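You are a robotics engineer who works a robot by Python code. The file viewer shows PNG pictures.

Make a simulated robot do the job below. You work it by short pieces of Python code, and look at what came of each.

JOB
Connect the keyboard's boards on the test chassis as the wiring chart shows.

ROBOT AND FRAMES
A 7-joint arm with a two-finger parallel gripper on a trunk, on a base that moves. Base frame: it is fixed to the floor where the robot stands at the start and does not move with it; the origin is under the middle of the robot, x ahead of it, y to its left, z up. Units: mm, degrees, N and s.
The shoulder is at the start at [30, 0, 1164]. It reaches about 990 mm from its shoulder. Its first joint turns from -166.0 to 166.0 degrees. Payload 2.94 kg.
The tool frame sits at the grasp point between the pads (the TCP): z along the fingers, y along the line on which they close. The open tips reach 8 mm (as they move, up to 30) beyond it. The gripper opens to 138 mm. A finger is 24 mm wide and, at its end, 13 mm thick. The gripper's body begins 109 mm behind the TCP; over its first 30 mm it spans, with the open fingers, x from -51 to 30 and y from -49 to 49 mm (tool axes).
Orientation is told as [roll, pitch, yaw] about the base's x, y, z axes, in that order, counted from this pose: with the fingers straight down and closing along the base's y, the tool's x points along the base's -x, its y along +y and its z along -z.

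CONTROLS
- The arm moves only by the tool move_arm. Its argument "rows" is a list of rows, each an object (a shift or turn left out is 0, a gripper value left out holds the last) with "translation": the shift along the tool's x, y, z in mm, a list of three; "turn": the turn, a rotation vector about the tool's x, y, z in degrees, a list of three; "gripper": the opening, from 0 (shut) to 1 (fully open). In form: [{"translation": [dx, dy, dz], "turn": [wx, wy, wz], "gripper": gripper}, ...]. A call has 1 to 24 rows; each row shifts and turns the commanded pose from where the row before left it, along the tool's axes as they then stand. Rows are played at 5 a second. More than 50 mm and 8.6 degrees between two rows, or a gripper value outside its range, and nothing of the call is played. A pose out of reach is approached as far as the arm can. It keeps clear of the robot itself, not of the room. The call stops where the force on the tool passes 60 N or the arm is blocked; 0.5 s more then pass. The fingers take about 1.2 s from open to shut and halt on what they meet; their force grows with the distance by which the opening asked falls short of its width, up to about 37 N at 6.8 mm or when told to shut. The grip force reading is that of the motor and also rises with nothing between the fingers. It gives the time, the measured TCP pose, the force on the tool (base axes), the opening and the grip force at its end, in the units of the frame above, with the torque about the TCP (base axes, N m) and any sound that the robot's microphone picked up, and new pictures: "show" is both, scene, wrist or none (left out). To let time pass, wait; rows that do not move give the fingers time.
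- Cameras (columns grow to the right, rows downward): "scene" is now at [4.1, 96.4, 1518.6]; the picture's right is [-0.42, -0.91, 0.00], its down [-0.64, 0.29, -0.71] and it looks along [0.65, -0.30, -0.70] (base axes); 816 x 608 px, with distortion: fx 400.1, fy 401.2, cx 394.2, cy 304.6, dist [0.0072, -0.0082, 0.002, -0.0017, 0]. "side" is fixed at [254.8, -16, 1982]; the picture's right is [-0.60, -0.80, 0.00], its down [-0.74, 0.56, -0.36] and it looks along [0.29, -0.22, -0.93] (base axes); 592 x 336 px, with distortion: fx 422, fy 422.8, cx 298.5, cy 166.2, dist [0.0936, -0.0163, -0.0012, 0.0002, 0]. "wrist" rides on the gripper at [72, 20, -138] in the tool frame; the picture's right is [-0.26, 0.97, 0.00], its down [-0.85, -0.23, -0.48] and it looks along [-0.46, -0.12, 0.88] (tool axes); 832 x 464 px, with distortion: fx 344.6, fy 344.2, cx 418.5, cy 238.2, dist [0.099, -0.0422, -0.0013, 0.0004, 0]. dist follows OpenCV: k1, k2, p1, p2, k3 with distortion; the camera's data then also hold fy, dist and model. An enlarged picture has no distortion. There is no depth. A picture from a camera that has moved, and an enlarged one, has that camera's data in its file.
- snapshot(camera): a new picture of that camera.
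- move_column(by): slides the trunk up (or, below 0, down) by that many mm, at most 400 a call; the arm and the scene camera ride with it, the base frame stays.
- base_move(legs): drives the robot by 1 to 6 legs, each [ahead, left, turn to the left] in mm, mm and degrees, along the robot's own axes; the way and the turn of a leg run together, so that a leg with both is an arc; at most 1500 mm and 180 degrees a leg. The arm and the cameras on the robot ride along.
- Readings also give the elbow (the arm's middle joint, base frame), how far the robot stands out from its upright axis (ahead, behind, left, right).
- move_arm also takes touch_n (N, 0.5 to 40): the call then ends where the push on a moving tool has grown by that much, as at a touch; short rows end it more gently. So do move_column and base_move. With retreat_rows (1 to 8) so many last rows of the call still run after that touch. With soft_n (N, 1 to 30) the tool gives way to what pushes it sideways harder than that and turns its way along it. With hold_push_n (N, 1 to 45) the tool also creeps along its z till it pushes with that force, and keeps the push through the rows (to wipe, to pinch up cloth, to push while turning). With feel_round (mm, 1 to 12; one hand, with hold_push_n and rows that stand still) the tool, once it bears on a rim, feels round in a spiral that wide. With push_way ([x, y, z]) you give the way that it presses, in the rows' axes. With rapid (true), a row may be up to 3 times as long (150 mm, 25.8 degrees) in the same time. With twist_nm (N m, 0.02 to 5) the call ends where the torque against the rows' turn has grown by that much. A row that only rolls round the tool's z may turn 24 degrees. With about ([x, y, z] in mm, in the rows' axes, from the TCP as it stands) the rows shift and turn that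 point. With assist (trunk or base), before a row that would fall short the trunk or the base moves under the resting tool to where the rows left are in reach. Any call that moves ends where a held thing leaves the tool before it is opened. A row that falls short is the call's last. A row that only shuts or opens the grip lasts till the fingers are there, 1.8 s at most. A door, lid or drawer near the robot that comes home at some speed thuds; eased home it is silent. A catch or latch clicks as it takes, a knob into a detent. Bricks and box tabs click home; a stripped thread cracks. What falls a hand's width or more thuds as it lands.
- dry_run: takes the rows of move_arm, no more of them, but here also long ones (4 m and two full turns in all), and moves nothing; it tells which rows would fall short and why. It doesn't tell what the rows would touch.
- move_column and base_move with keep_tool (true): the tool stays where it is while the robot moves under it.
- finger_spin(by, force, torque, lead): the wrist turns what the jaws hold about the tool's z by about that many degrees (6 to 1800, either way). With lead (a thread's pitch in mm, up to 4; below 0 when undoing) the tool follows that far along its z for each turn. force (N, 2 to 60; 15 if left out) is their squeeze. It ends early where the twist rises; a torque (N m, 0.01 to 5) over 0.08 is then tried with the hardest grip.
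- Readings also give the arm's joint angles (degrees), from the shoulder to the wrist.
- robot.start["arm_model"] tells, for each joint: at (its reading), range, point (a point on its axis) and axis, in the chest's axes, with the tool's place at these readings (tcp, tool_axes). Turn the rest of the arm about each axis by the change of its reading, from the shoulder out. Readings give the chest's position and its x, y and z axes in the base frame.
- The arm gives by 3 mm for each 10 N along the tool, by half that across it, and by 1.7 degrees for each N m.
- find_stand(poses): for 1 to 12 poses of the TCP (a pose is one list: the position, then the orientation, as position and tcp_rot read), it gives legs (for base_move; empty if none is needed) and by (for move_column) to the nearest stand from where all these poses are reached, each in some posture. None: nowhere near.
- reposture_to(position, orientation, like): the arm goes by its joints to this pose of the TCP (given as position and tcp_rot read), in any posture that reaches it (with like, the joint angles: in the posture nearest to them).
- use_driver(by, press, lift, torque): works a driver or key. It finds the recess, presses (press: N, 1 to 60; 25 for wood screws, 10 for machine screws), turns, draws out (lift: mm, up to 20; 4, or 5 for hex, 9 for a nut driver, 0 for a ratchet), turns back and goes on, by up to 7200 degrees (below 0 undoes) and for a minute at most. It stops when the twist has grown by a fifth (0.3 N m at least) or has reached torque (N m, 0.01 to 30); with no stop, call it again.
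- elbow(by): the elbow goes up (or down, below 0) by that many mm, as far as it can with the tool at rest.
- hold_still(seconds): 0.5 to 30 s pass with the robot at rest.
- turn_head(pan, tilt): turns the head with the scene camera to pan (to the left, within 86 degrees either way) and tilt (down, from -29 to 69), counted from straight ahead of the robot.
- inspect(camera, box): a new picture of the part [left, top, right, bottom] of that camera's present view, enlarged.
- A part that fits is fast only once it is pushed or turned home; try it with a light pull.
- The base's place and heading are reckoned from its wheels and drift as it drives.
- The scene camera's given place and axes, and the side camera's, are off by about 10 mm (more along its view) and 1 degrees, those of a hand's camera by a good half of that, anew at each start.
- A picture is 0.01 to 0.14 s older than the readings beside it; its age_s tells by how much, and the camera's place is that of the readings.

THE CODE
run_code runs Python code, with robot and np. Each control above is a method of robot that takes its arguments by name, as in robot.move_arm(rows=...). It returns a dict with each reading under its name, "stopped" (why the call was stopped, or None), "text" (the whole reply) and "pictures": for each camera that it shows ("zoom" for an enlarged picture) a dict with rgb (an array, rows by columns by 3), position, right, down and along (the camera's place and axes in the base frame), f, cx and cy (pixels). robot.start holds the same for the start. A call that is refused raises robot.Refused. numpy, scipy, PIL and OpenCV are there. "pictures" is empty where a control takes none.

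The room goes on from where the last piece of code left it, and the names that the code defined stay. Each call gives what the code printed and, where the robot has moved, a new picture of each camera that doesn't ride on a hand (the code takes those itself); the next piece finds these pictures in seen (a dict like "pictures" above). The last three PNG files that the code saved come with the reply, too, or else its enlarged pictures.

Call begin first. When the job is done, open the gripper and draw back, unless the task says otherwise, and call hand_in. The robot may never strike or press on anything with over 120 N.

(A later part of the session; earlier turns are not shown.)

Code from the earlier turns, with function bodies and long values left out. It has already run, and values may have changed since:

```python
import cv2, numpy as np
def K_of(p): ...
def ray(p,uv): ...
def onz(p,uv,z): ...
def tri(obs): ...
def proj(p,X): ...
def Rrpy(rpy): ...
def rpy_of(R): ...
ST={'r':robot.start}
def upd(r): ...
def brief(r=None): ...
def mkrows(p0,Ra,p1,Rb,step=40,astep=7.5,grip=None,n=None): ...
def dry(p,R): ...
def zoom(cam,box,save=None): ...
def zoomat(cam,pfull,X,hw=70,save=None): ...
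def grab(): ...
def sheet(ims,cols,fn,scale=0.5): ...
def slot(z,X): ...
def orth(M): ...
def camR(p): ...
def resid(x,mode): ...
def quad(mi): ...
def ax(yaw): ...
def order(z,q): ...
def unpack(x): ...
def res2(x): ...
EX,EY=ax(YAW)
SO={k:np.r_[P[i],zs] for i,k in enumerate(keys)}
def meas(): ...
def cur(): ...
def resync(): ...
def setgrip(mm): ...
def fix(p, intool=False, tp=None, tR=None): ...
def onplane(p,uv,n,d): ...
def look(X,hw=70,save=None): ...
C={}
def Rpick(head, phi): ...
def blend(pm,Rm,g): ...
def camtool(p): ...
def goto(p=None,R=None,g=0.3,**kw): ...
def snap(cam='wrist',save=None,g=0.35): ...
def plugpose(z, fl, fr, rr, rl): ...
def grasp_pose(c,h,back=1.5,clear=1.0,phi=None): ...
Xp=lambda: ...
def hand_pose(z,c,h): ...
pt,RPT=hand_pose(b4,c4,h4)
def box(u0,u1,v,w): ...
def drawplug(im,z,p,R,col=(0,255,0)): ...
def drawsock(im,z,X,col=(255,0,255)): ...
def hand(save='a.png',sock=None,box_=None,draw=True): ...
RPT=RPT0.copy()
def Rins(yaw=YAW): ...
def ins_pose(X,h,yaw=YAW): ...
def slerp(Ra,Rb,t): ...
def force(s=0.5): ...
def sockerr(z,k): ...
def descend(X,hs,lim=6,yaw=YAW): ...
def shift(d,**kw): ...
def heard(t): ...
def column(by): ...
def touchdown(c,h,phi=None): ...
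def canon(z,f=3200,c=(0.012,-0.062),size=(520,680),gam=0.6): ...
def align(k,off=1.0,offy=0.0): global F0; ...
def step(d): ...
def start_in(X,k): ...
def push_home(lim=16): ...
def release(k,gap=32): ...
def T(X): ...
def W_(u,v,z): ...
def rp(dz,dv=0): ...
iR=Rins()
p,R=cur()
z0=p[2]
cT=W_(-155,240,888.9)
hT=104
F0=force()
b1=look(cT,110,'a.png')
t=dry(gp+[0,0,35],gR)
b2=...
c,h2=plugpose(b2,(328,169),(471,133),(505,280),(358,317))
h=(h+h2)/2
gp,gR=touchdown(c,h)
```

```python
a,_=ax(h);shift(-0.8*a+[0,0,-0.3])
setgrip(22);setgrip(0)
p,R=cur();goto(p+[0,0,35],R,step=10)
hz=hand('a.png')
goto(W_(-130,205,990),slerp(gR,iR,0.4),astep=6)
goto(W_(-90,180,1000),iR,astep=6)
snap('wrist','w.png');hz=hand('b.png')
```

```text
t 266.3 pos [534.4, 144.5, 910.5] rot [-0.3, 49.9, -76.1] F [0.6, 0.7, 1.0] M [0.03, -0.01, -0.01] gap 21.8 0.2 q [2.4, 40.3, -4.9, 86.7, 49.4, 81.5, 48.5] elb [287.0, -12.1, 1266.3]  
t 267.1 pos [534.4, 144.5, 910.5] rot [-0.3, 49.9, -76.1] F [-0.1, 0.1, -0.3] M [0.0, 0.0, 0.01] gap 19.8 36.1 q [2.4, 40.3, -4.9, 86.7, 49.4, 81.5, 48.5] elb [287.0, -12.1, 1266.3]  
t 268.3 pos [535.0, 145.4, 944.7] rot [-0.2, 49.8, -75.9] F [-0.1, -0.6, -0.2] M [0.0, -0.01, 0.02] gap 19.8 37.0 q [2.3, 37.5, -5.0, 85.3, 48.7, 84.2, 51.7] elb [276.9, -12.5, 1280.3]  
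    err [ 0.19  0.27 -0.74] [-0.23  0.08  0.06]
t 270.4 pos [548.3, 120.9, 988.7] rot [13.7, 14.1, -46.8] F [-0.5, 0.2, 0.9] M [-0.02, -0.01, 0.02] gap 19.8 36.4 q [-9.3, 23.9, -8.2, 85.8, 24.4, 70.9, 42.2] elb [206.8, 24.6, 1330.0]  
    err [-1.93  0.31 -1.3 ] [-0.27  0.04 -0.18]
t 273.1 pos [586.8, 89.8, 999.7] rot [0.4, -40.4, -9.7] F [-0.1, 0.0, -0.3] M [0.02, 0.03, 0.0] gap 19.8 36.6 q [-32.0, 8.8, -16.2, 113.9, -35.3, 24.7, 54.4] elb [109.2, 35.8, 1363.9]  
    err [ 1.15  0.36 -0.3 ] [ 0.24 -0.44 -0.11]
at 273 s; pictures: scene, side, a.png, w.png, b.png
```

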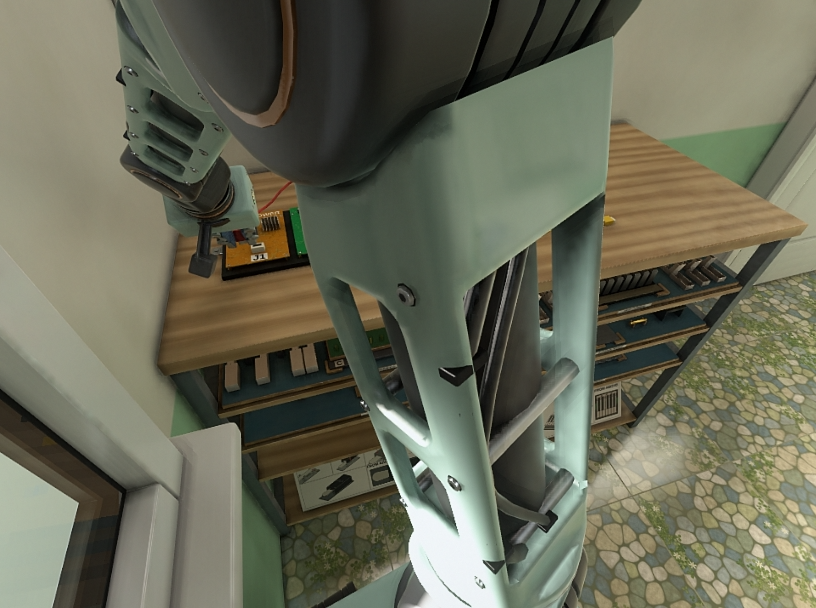

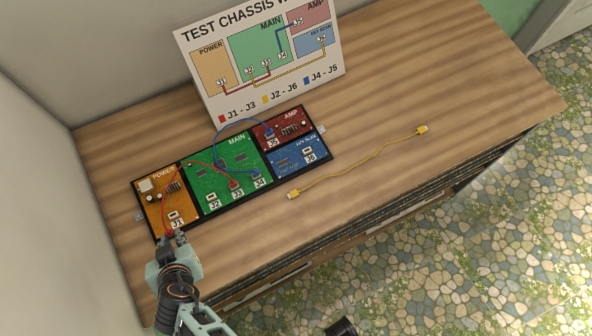

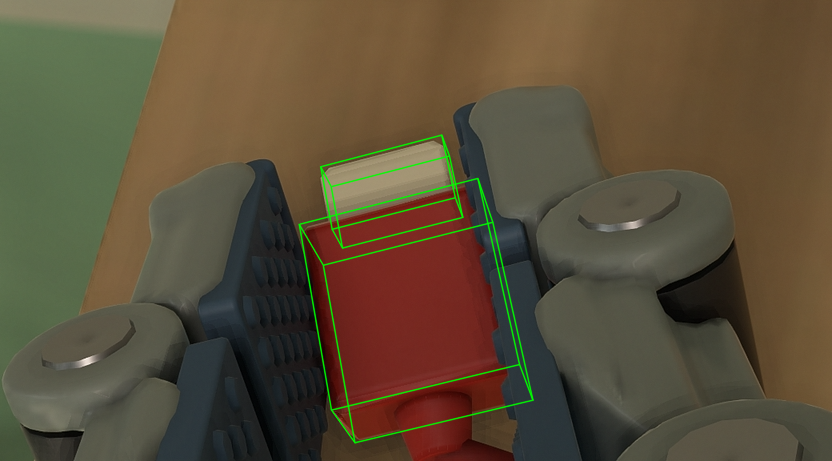

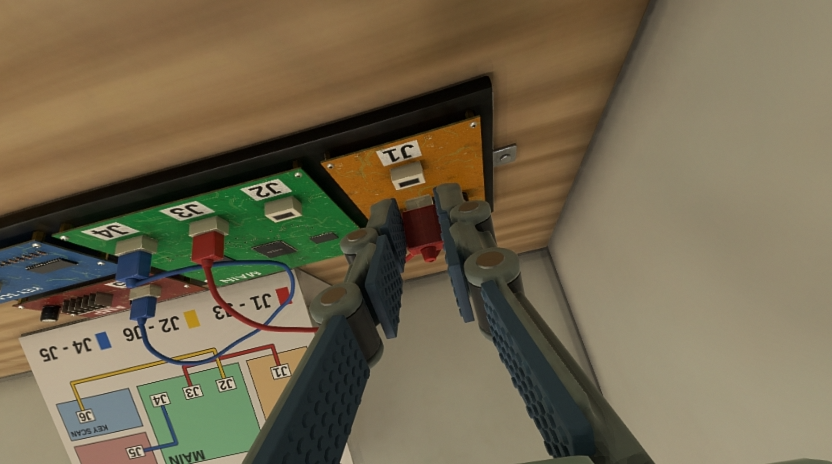

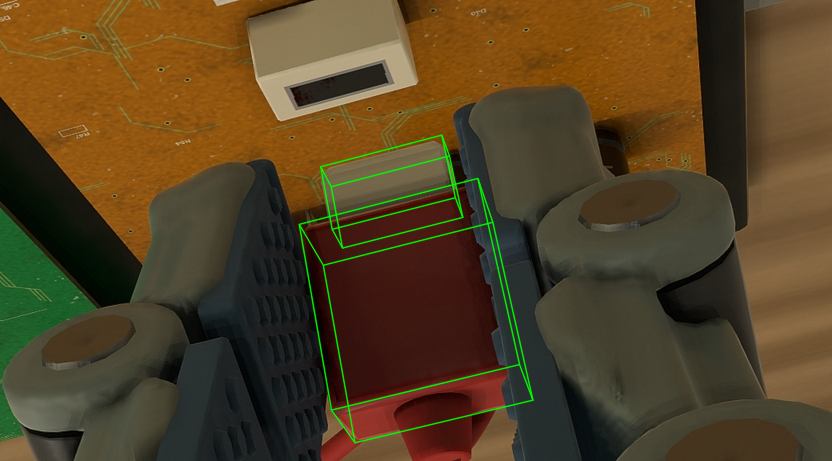

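```python
X=align('J1',off=1.2);hz=start_in(X,'J1')
```

```text
t 274.3 pos [647.7, 69.4, 988.7] rot [0.4, -40.3, -9.7] F [0.7, 1.0, 1.0] M [0.04, 0.01, -0.01] gap 19.8 36.7 q [-23.1, 17.4, -12.9, 104.2, -25.6, 22.8, 42.2] elb [161.3, 49.7, 1347.7]  
    err [-0.64 -0.21  0.1 ] [ 0.25 -0.35 -0.11]
t 275.3 pos [648.7, 70.4, 961.4] rot [-0.2, -40.2, -9.3] F [0.0, -0.5, -0.2] M [0.02, -0.03, 0.01] gap 19.8 36.6 q [-25.2, 19.9, -15.3, 106.0, -28.2, 19.3, 45.7] elb [174.8, 57.3, 1341.7]  
    err [0.36 0.79 0.8 ] [-0.18 -0.17 -0.1 ]
slot seen off by ex 0.19 ey -1.52 sides [6.   3.68 5.72 3.88]
t 276.3 pos [647.7, 68.1, 953.9] rot [-0.1, -39.7, -9.0] F [-1.2, 0.1, -0.3] M [0.01, -0.02, -0.01] gap 19.8 36.7 q [-24.1, 20.4, -14.6, 106.3, -27.6, 18.4, 44.7] elb [177.0, 53.8, 1338.3]  
    err [-1.76  0.21  0.3 ] [-0.03  0.31  0.27]
no slot 31313
cmd z 948.6 F(ex,ey,z) 0.2 -0.4 0.3 pos [648.4, 67.4, 948.8] M [-0.02, 0.01, 0.0] []
cmd z 947.6 F(ex,ey,z) -0.4 0.2 1.3 pos [649.0, 66.0, 948.1] M [0.01, 0.0, 0.03] []
cmd z 946.6 F(ex,ey,z) 0.2 0.5 4.0 pos [648.3, 67.8, 947.6] M [-0.02, -0.1, 0.0] []
cmd z 945.6 F(ex,ey,z) 0.2 0.2 4.6 pos [649.8, 68.0, 945.6] M [-0.02, -0.11, 0.01] []
at 282 s; pictures: scene, side, a.png, b.png
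```

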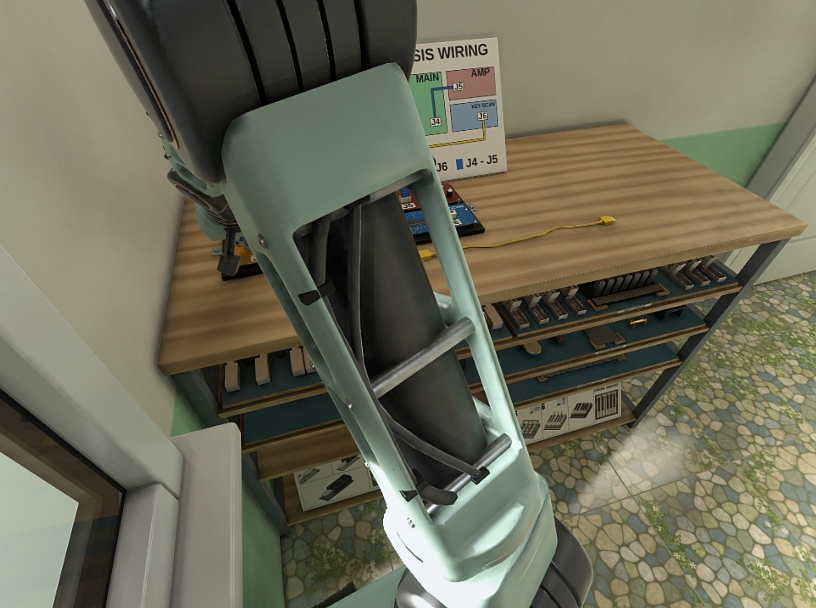

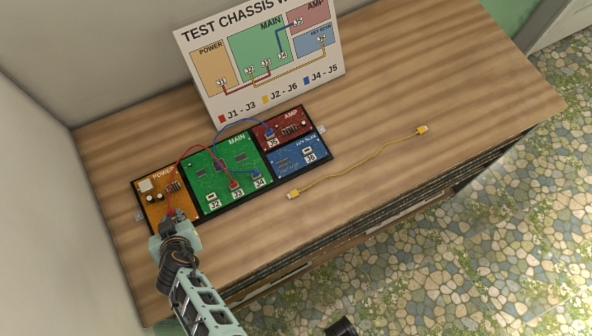

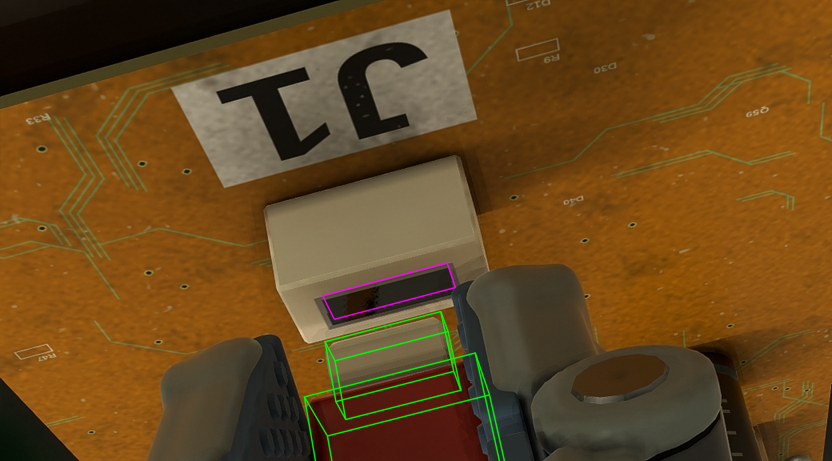

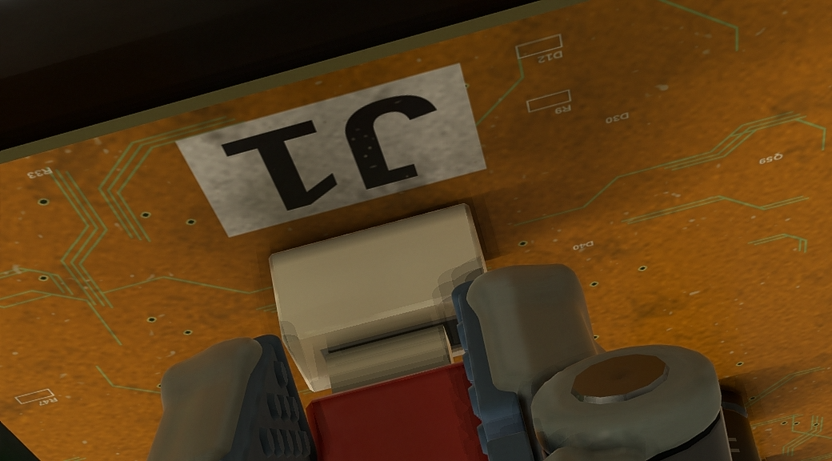

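```python
step(0.7*EY)
ok=push_home();print(ok)
if ok: release('J1')
```

```text
cmd z 945.6 F(ex,ey,z) 0.5 -0.2 4.9 pos [649.8, 68.0, 945.6] M [-0.01, -0.15, 0.03] []
cmd z 944.3 F(ex,ey,z) 0.2 -0.2 5.4 pos [649.8, 68.2, 945.4] M [-0.05, -0.15, -0.01] []
cmd z 943.0 F(ex,ey,z) 0.1 -0.9 7.0 pos [648.1, 68.7, 946.8] M [-0.06, -0.13, 0.0] []
cmd z 941.7 F(ex,ey,z) -0.1 -0.5 7.3 pos [648.2, 69.4, 944.6] M [0.0, -0.16, -0.03] []
cmd z 940.4 F(ex,ey,z) 0.4 -0.0 8.6 pos [648.1, 69.3, 944.2] M [-0.03, -0.23, 0.0] []
cmd z 939.1 F(ex,ey,z) -1.5 0.1 10.1 pos [648.6, 67.9, 943.3] M [-0.03, -0.21, 0.01] []
cmd z 937.8 F(ex,ey,z) -0.1 -0.1 7.9 pos [649.5, 68.3, 941.0] M [-0.02, -0.17, 0.01] ['heard: snap']
cmd z 936.5 F(ex,ey,z) -0.3 -0.5 8.2 pos [649.6, 68.6, 939.1] M [-0.04, -0.17, -0.03] []
cmd z 935.2 F(ex,ey,z) 0.1 1.0 10.3 pos [649.5, 68.5, 938.9] M [-0.04, -0.26, 0.03] []
cmd z 933.9 F(ex,ey,z) -0.3 0.6 11.6 pos [649.4, 68.6, 938.8] M [-0.05, -0.22, 0.04] []
cmd z 932.6 F(ex,ey,z) -1.1 -1.1 13.4 pos [649.4, 68.7, 938.8] M [-0.12, -0.25, -0.01] []
True
cmd z 937.6 F(ex,ey,z) 0.4 -0.2 6.1 pos [649.6, 68.6, 939.0] M [-0.06, -0.13, 0.02] []
cmd z 939.1 F(ex,ey,z) 1.0 1.0 3.8 pos [649.6, 68.6, 939.0] M [0.0, -0.16, 0.0] []
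cmd z 940.6 F(ex,ey,z) 1.6 1.2 2.6 pos [649.7, 68.6, 939.1] M [-0.02, -0.18, 0.03] []
cmd z 941.6 F(ex,ey,z) 0.8 -0.0 1.0 pos [649.8, 68.6, 939.2] M [-0.05, -0.09, 0.02] []
cmd z 942.6 F(ex,ey,z) 1.0 2.1 -1.4 pos [649.8, 68.5, 939.2] M [0.07, -0.03, 0.06] []
cmd z 943.6 F(ex,ey,z) 1.5 3.2 -3.0 pos [649.9, 68.5, 939.3] M [0.08, 0.02, 0.11] []
t 298.3 pos [649.6, 68.6, 940.5] rot [-0.1, -39.7, -9.0] F [0.3, 0.1, 0.2] M [0.0, 0.03, -0.03] gap 32.1 0.0 q [-25.0, 21.6, -15.6, 106.9, -28.2, 16.8, 45.9] elb [181.6, 58.6, 1337.6]  
t 299.7 pos [620.7, 72.7, 981.7] rot [-0.1, -39.7, -9.0] F [0.1, 0.7, 0.6] M [0.01, -0.03, -0.01] gap 32.1 0.1 q [-27.0, 14.5, -15.6, 109.5, -28.6, 21.6, 45.7] elb [142.4, 47.7, 1354.2]  
    err [-0.52 -0.47  1.58] [0. 0. 0.]
at 300 s; pictures: scene, side, a.png, b.png, w.png
```

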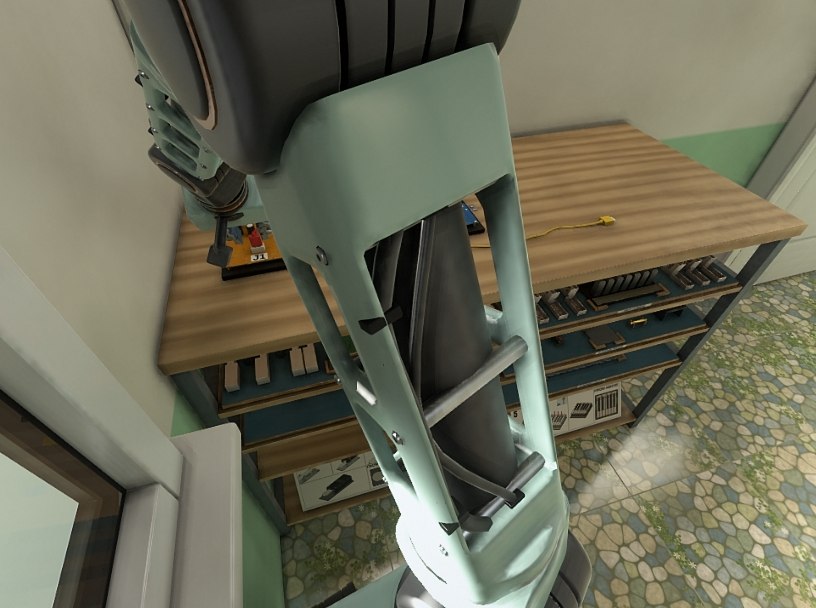

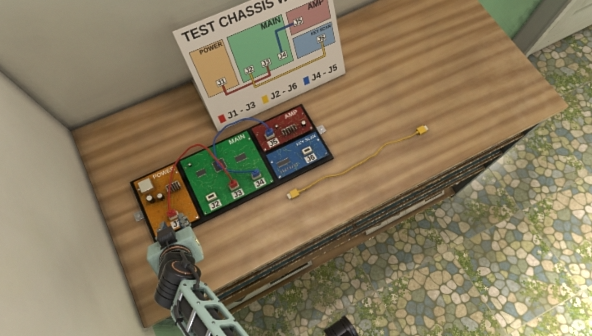

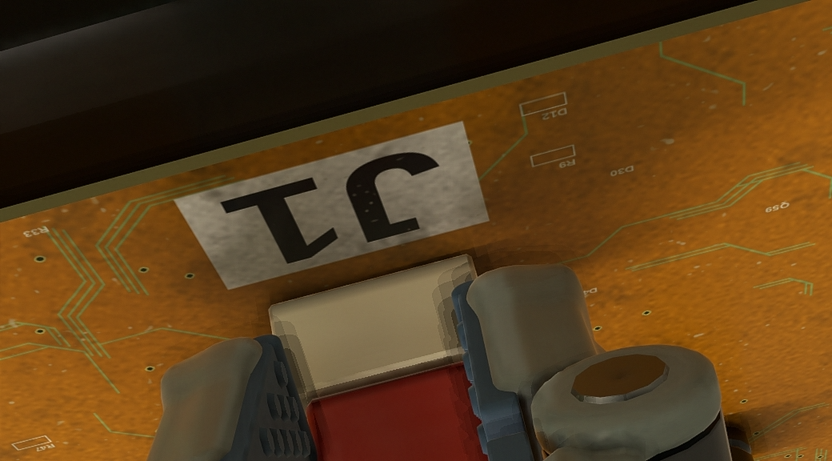

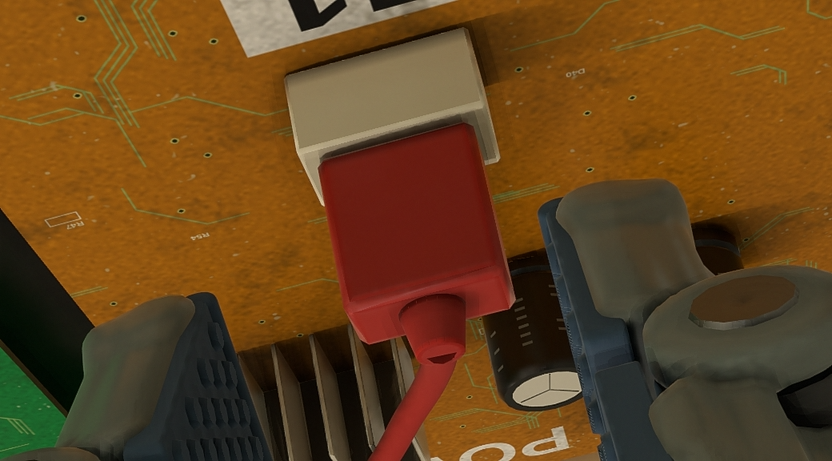

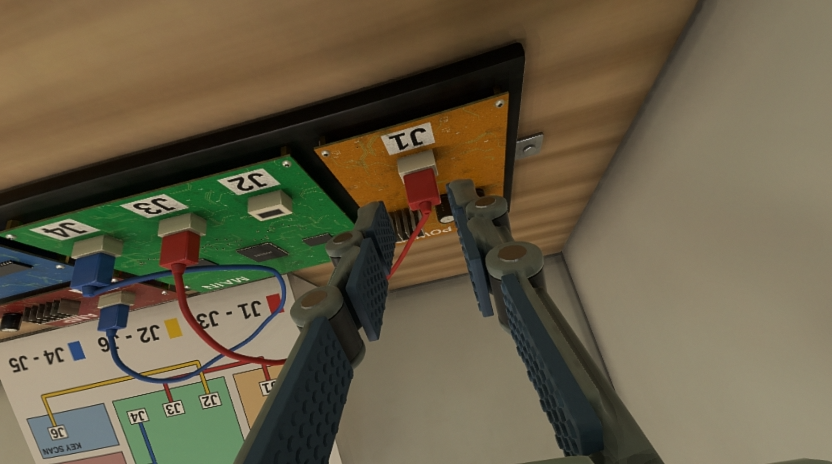

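```python
goto(W_(-140,100,1020),[0,-20,-10],grip=40/138)
B=np.mean([C[k] for k in ('rn','fn','ff','rf')],0);a_=(C['fn']+C['ff']-C['rn']-C['rf']);h=np.degrees(np.arctan2(a_[1],a_[0]));print(B,h)
goto(B+[0,0,110]-25*EY-20*EX,Rpick(h,25))
r=upd(robot.elbow(by=100));brief(r);blend(*meas(),0.5)
gp,gR=grasp_pose(B,h,back=1.0,clear=3.3);c=B
t=dry(gp+[0,0,35],gR);print(t)
if t.startswith('every'):
    goto(gp+[0,0,35],gR,astep=6,grip=40/138)
    b2=look(c,90,'a.png');snap('wrist','w.png')
```

```text
t 301.4 pos [521.8, 18.5, 1022.0] rot [0.0, -20.0, -10.3] F [-0.7, -0.3, 0.3] M [0.03, -0.02, -0.01] gap 40.0 0.0 q [-13.7, 4.7, -9.3, 106.4, -5.5, 49.8, 17.7] elb [94.8, 10.9, 1372.6]  
    err [-1.54 -0.11  2.  ] [-0.  -0.  -0.3]
[ 538.6  -221.88  888.97] 80.4815830682346
t 304.8 pos [513.5, -244.1, 999.4] rot [-0.1, 25.3, -99.5] F [-0.9, -0.8, 0.7] M [-0.02, 0.02, -0.01] gap 40.0 0.1 q [21.8, 38.2, -27.9, 66.5, 36.8, 95.1, 50.8] elb [251.9, -105.9, 1280.1]  
    err [-1.31 -0.79  0.43] [0.31 0.04 0.06]
t 305.8 pos [513.4, -244.0, 999.8] rot [-0.1, 25.2, -99.4] F [-0.6, -0.6, 0.3] M [-0.03, 0.0, -0.03] gap 40.0 0.1 q [27.1, 36.8, -18.2, 66.6, 31.5, 93.0, 53.7] elb [241.5, -121.4, 1282.6]  
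every row is in reach
t 307.2 pos [536.1, -237.2, 943.2] rot [0.3, 49.9, -99.2] F [-1.0, 0.1, 0.4] M [-0.01, 0.0, -0.04] gap 40.0 0.0 q [38.5, 52.8, -9.9, 57.7, 46.8, 102.8, 49.4] elb [265.6, -195.3, 1204.9]  
    err [-0.07 -0.78 -0.59] [-0.13 -0.17  0.09]
at 307 s; pictures: scene, side, a.png, w.png
```

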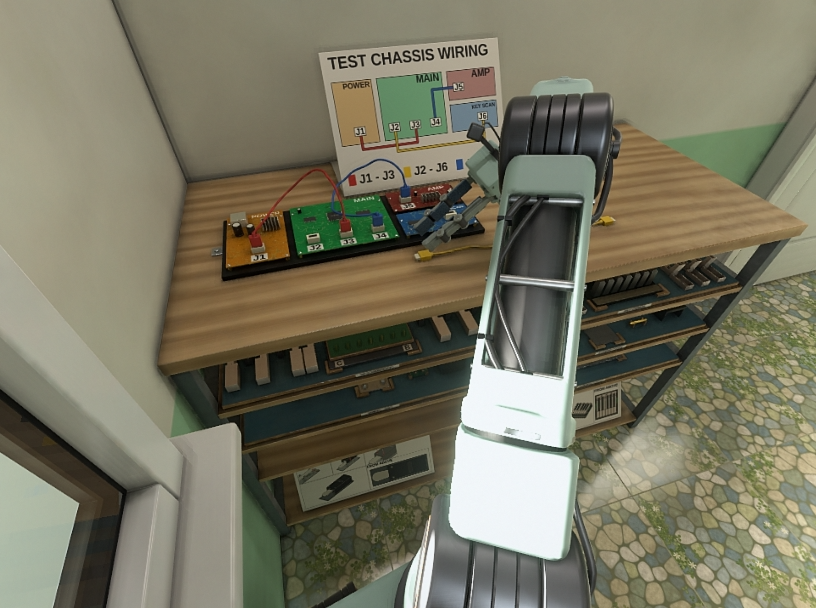

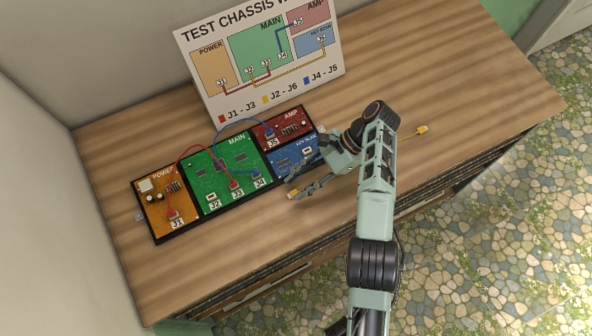

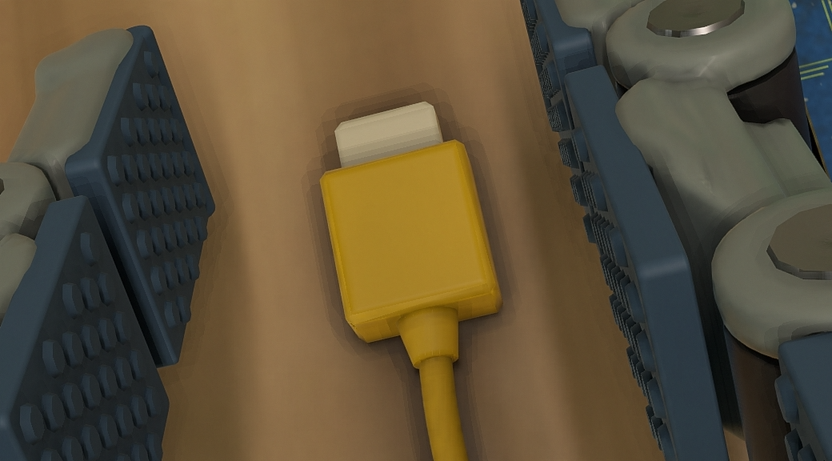

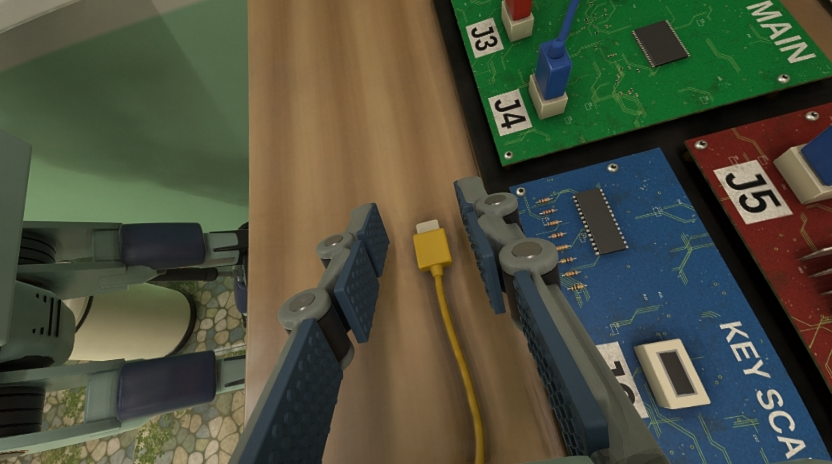

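```python
c,h2=plugpose(b2,(319,176),(462,139),(497,286),(349,324));h=(h+h2)/2
gp,gR=touchdown(c,h);ST['fresh']=False
hz=hand('a.png')
```

```text
centre [ 537.41 -221.22  888.9 ] len 21.505628634791158 wid 20.03974835033869 head 81.333115398397 81.52833507878434
t 308.3 pos [534.4, -235.5, 912.8] rot [0.5, 50.1, -99.2] F [1.1, 0.7, 0.7] M [0.0, -0.01, -0.03] gap 32.1 0.0 q [38.3, 54.3, -9.8, 60.1, 46.5, 99.9, 46.9] elb [271.3, -199.5, 1198.8]  
    err [-0.69  0.27 -0.99] [ 0.05 -0.33 -0.54]
F0 [-0.09 -0.18 -0.01]
2.5 [0.35 0.18 0.07] [535.5, -236.8, 912.2]
1.5 [ 0.29  0.21 -0.05] [535.6, -235.8, 910.7]
0.5 [ 0.23  0.58 -0.11] [535.3, -235.0, 910.5]
-0.5 [-0.07  0.35 -0.02] [535.1, -237.8, 907.8]
-1.5 [0.53 0.37 1.81] [535.0, -237.9, 907.6]
t 313.9 pos [535.0, -237.8, 907.7] rot [-0.1, 50.1, -99.2] F [0.4, 1.1, 1.5] M [0.02, -0.1, 0.0] gap 32.1 0.1 q [38.4, 55.3, -9.7, 59.0, 46.3, 100.4, 46.9] elb [272.2, -200.2, 1192.0]  
    err [-0.09 -2.03 -1.3 ] [ 0.11  0.05 -0.08]
[0.41 0.22 0.72]
at 314 s; pictures: scene, side, a.png
```

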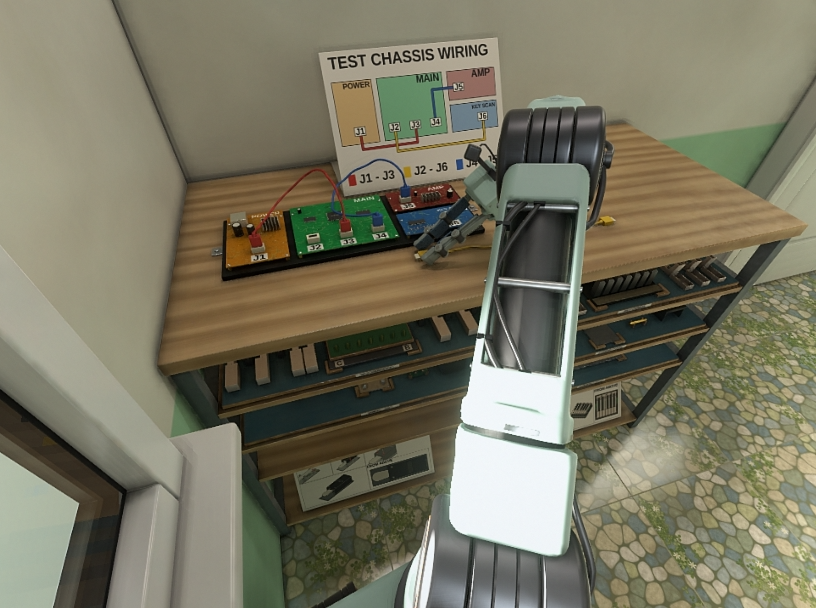

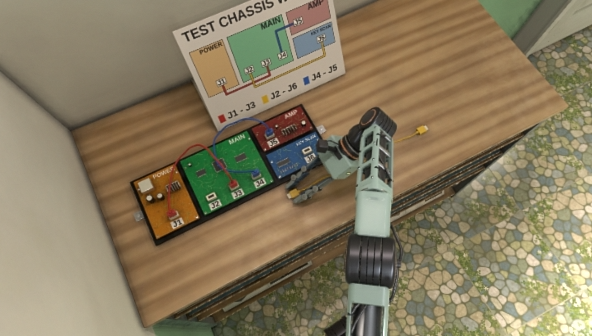

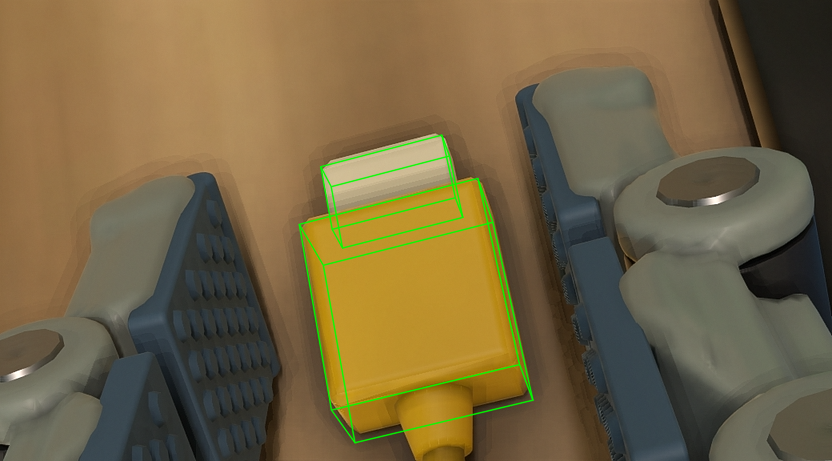

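```python
a,_=ax(h);shift(0.2*a+[0,0,0.6])
setgrip(22);setgrip(0)
p,R=cur();goto(p+[0,0,40],R,step=10)
hz=hand('a.png')
goto(W_(-115,-80,990),slerp(gR,iR,0.3),astep=6,step=15)
goto(W_(-115,20,1000),slerp(gR,iR,0.7),astep=6,step=15)
goto(W_(-90,65,1000),iR,astep=6,step=15)
snap('wrist','w.png');hz=hand('b.png')
```

```text
t 315.5 pos [535.5, -236.5, 910.0] rot [-0.4, 50.0, -99.3] F [0.3, -0.2, -0.3] M [-0.02, 0.01, 0.02] gap 22.3 0.1 q [38.3, 55.1, -9.7, 59.1, 46.2, 100.4, 47.1] elb [272.3, -200.8, 1191.6]  
t 316.2 pos [535.5, -236.5, 910.0] rot [-0.4, 50.0, -99.3] F [0.2, -0.5, 0.0] M [0.0, -0.01, -0.02] gap 19.9 36.9 q [38.3, 55.1, -9.7, 59.1, 46.2, 100.4, 47.1] elb [272.3, -200.8, 1191.6]  
t 317.4 pos [535.9, -236.8, 949.5] rot [-0.4, 50.0, -99.4] F [0.5, 0.1, 0.1] M [-0.02, -0.02, 0.01] gap 19.9 36.2 q [38.5, 52.6, -9.5, 57.0, 46.3, 103.7, 50.2] elb [267.3, -196.2, 1210.6]  
    err [ 0.77 -1.22 -0.1 ] [ 0.04  0.25 -0.05]
t 319.3 pos [519.5, -164.3, 990.7] rot [17.2, 24.0, -67.3] F [1.2, 0.3, 0.0] M [0.04, 0.01, -0.02] gap 19.9 37.1 q [25.9, 28.8, -9.7, 81.5, 32.1, 82.7, 28.2] elb [207.7, -93.8, 1313.1]  
    err [ 0.67 -1.23  0.7 ] [-0.27  0.21 -0.2 ]
t 321.4 pos [535.8, -63.0, 1000.2] rot [16.5, -14.9, -38.3] F [0.5, -1.1, -0.3] M [0.0, 0.0, 0.0] gap 19.9 36.8 q [8.2, 7.6, -3.6, 107.1, 12.3, 45.4, 17.3] elb [109.1, -13.9, 1369.0]  
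    err [0.76 1.39 0.2 ] [-0.18 -0.24  0.01]
t 323.1 pos [566.8, -23.5, 1001.7] rot [0.4, -40.2, -9.6] F [0.3, -0.3, 0.0] M [0.05, 0.02, -0.01] gap 19.9 37.2 q [-2.2, 3.0, -1.5, 120.5, -21.0, 17.8, 28.0] elb [80.9, -2.0, 1374.4]  
    err [-0.21  0.54  1.7 ] [ 0.27 -0.25 -0.01]
at 324 s; pictures: scene, side, a.png, w.png, b.png
```

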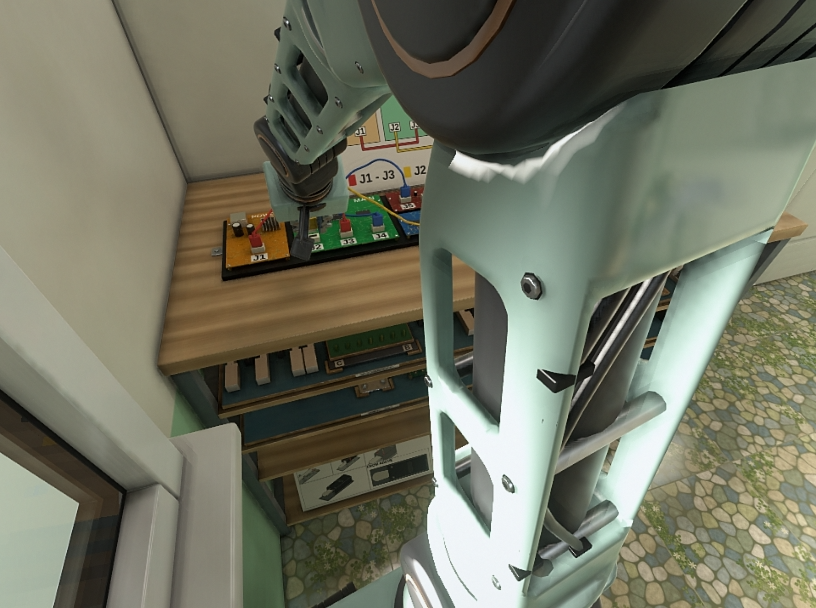

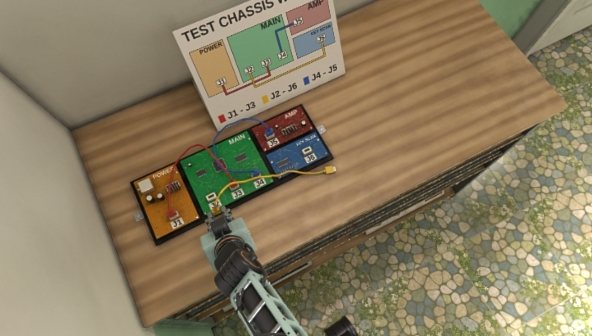

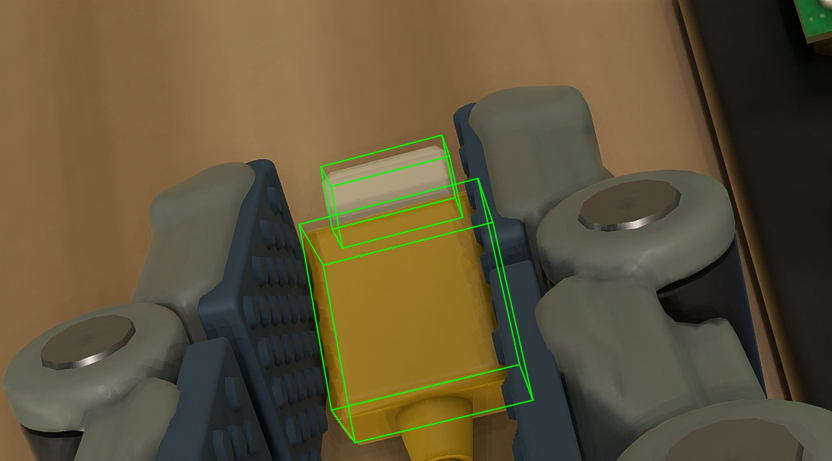

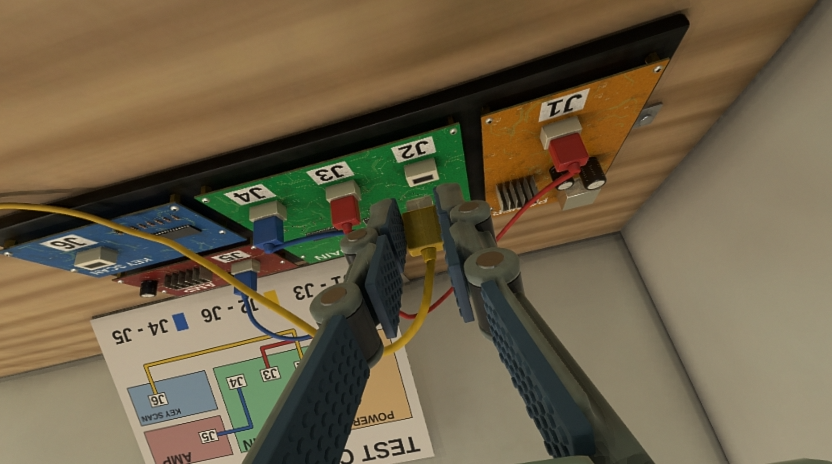

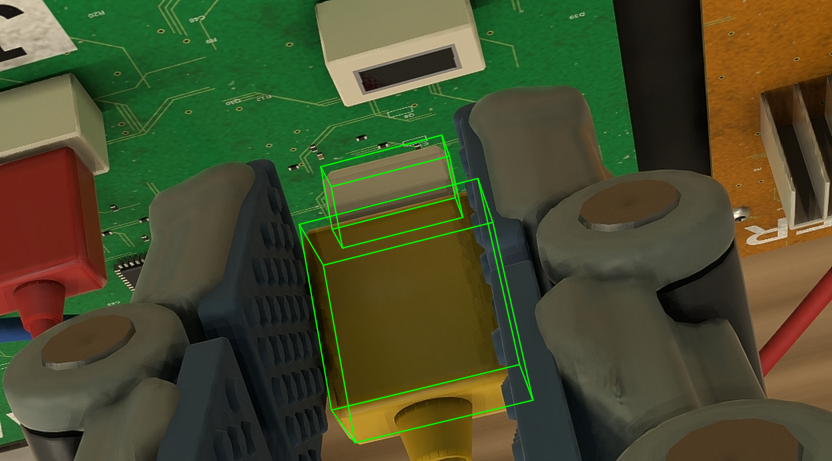

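```python
pt0=pt.copy();pt=pt0+RPT@[-0.65,0,-0.6]
_sockerr=sockerr
def sockerr(z,k):
    zf=fix(z);uv=proj(zf,SO[k])[0];g=cv2.GaussianBlur(z['rgb'],(0,0),1.0).astype(float).mean(2)
    u,v=uv.astype(int);base=np.median(g[v-5:v+6,u-40:u+41])
    for add in (18,12,25,8,32):
        try:
            n,lab=cv2.connectedComponents((g<base+add).astype(np.uint8));mi=(lab==lab[v,u]).astype(np.uint8)
            if lab[v,u]==0 or not 800<mi.sum()<12000: continue
            q=quad(mi);W=np.array([onz(zf,x,SO[k][2]) for x in q]);d=W.mean(0)-SO[k];s_=np.sort(np.linalg.norm(W-np.roll(W,1,0),axis=1))
            if np.max(abs(s_-[5.9,5.9,15.1,15.1]))<0.7:
                print('slot seen off by ex %.2f ey %.2f'%(d@EX,d@EY),s_);return d
        except Exception as e: pass
    print('no slot');return np.zeros(3)
X=align('J2',off=1.2);hz=start_in(X,'J2')
```

```text
t 325.2 pos [631.1, -35.1, 988.3] rot [-0.4, -39.7, -9.0] F [-0.4, 0.2, -0.5] M [0.02, 0.01, 0.0] gap 19.9 36.5 q [0.7, 13.5, -0.3, 109.2, -16.7, 18.7, 22.1] elb [144.8, -0.7, 1354.8]  
    err [ 0.47 -0.83  0.35] [-0.26  0.35  0.07]
t 326.2 pos [631.3, -35.0, 957.6] rot [-0.4, -39.8, -9.0] F [0.9, 0.0, -0.3] M [0.0, 0.0, 0.03] gap 19.9 36.7 q [-1.6, 15.7, -2.9, 111.6, -19.4, 14.0, 25.3] elb [159.7, 1.1, 1352.7]  
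    err [ 0.67 -0.73 -2.35] [-0.27  0.25  0.07]
slot seen off by ex 0.97 ey -0.15 [ 6.    6.01 15.25 15.33]
t 327.0 pos [631.3, -34.8, 953.1] rot [0.4, -39.9, -9.4] F [0.2, 0.3, -0.1] M [0.02, 0.0, -0.01] gap 19.9 36.7 q [-1.3, 16.3, -2.7, 111.8, -19.0, 13.0, 25.2] elb [167.9, -0.5, 1351.6]  
    err [-1.45 -0.03  0.15] [0.32 0.05 0.19]
slot seen off by ex -0.35 ey -0.71 [ 6.11  6.23 15.21 15.24]
cmd z 948.0 F(ex,ey,z) 0.8 -0.3 -0.1 pos [633.1, -34.4, 948.1] M [0.06, 0.01, 0.01] []
cmd z 947.0 F(ex,ey,z) 0.6 0.6 1.2 pos [631.7, -35.2, 946.7] M [-0.04, -0.06, 0.01] []
cmd z 946.0 F(ex,ey,z) -0.1 0.3 2.0 pos [630.6, -35.6, 946.2] M [0.0, -0.07, -0.01] []
cmd z 945.0 F(ex,ey,z) 0.7 0.3 2.5 pos [630.6, -35.6, 945.9] M [0.02, -0.07, -0.03] []
cmd z 944.0 F(ex,ey,z) -0.1 -0.6 3.5 pos [630.3, -34.5, 945.2] M [-0.03, -0.1, -0.03] []
cmd z 943.0 F(ex,ey,z) 0.3 -0.3 4.1 pos [630.3, -34.5, 945.1] M [-0.05, -0.13, -0.01] []
at 334 s; pictures: scene, side, a.png, b.png
```

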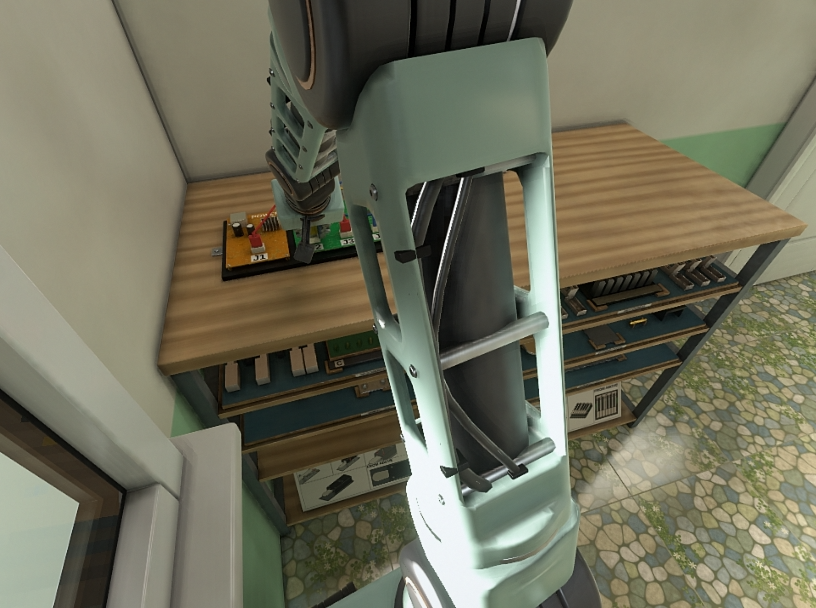

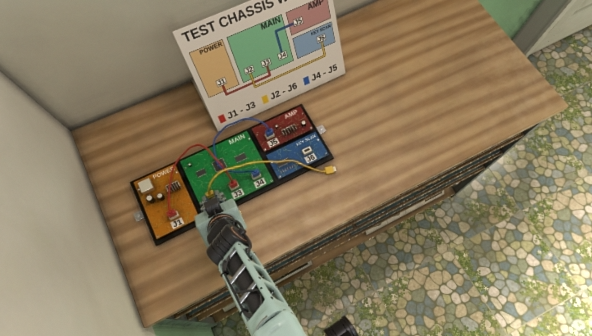

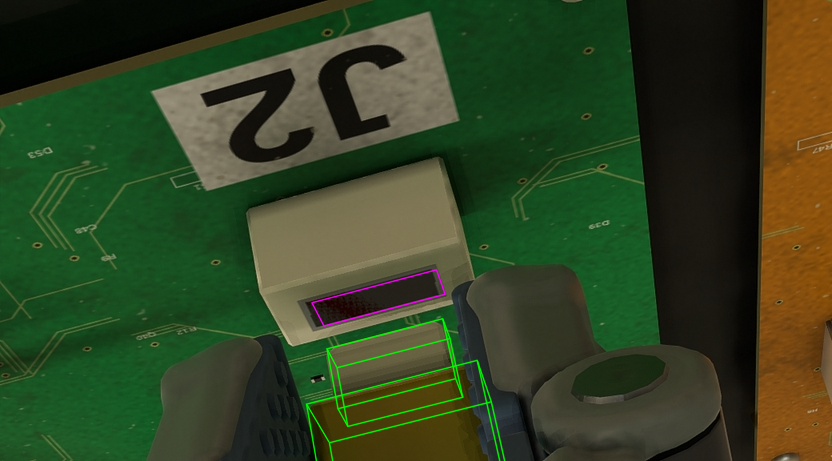

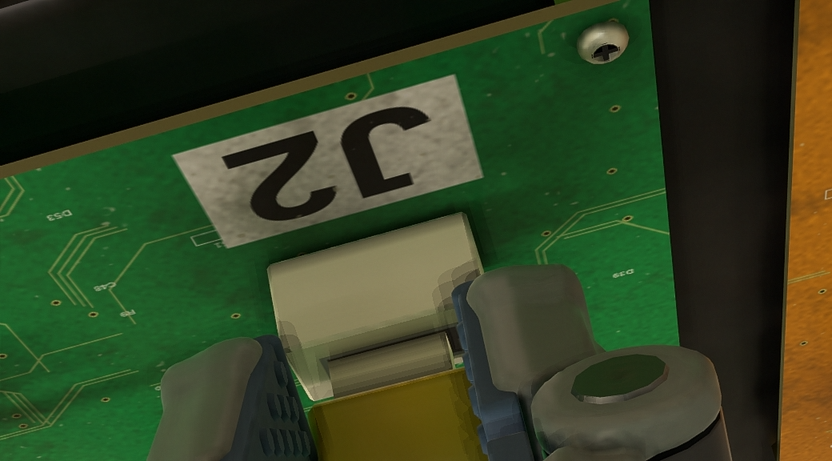

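```python
ok=push_home();print(ok)
if ok: release('J2')
pt=pt0.copy()
```

```text
cmd z 941.7 F(ex,ey,z) -0.7 -0.5 6.7 pos [630.9, -35.1, 945.4] M [-0.11, -0.12, 0.0] []
cmd z 940.4 F(ex,ey,z) -1.1 -0.8 7.1 pos [630.9, -35.0, 945.3] M [-0.04, -0.13, -0.01] []
cmd z 939.1 F(ex,ey,z) -1.4 -0.1 8.4 pos [631.2, -33.8, 943.7] M [-0.04, -0.18, 0.01] []
cmd z 937.8 F(ex,ey,z) -1.0 0.6 9.7 pos [631.1, -33.9, 943.3] M [0.0, -0.23, 0.03] []
cmd z 936.5 F(ex,ey,z) -1.2 0.5 10.7 pos [632.1, -35.0, 942.7] M [0.01, -0.27, 0.04] []
cmd z 935.2 F(ex,ey,z) -0.1 1.0 9.0 pos [631.0, -34.3, 940.8] M [0.01, -0.24, 0.02] []
cmd z 933.9 F(ex,ey,z) -0.3 1.3 8.3 pos [629.5, -34.8, 938.4] M [-0.01, -0.18, 0.03] ['heard: snap']
cmd z 932.6 F(ex,ey,z) 0.4 -0.9 9.9 pos [629.4, -34.7, 938.3] M [-0.1, -0.24, 0.0] []
cmd z 931.3 F(ex,ey,z) -2.3 -0.9 11.9 pos [629.4, -34.7, 938.2] M [-0.11, -0.18, -0.06] []
cmd z 930.0 F(ex,ey,z) -0.3 0.2 14.5 pos [629.2, -34.7, 938.1] M [-0.13, -0.28, -0.02] []
True
cmd z 935.0 F(ex,ey,z) 1.8 -0.7 7.1 pos [629.5, -34.7, 938.3] M [-0.06, -0.15, -0.01] []
cmd z 936.5 F(ex,ey,z) 2.1 0.7 5.3 pos [629.5, -34.7, 938.3] M [-0.05, -0.17, -0.01] []
cmd z 938.0 F(ex,ey,z) 2.9 0.6 2.2 pos [629.6, -34.8, 938.4] M [-0.02, -0.17, 0.06] []
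cmd z 939.0 F(ex,ey,z) 3.5 0.6 1.0 pos [629.7, -34.8, 938.5] M [-0.06, -0.08, 0.01] []
cmd z 940.0 F(ex,ey,z) 3.7 -0.1 -0.8 pos [629.7, -34.8, 938.5] M [-0.01, -0.09, 0.0] []
cmd z 941.0 F(ex,ey,z) 3.8 0.2 -2.0 pos [629.8, -34.8, 938.6] M [-0.03, -0.05, 0.0] []
t 349.2 pos [630.1, -35.0, 940.1] rot [0.2, -40.1, -9.7] F [-0.1, 0.2, 0.2] M [0.0, 0.03, -0.01] gap 31.8 0.4 q [-4.6, 17.3, -6.4, 113.4, -20.9, 10.2, 28.1] elb [169.4, 6.4, 1350.2]  
t 350.7 pos [600.0, -30.6, 979.5] rot [0.2, -40.1, -9.7] F [0.5, 0.2, 0.3] M [-0.01, 0.02, 0.0] gap 31.8 0.0 q [-4.1, 9.7, -4.8, 116.2, -19.6, 15.1, 26.4] elb [124.8, 5.9, 1363.8]  
    err [-1.5  -0.33 -0.02] [0. 0. 0.]
at 351 s; pictures: scene, side, a.png, b.png, w.png
```

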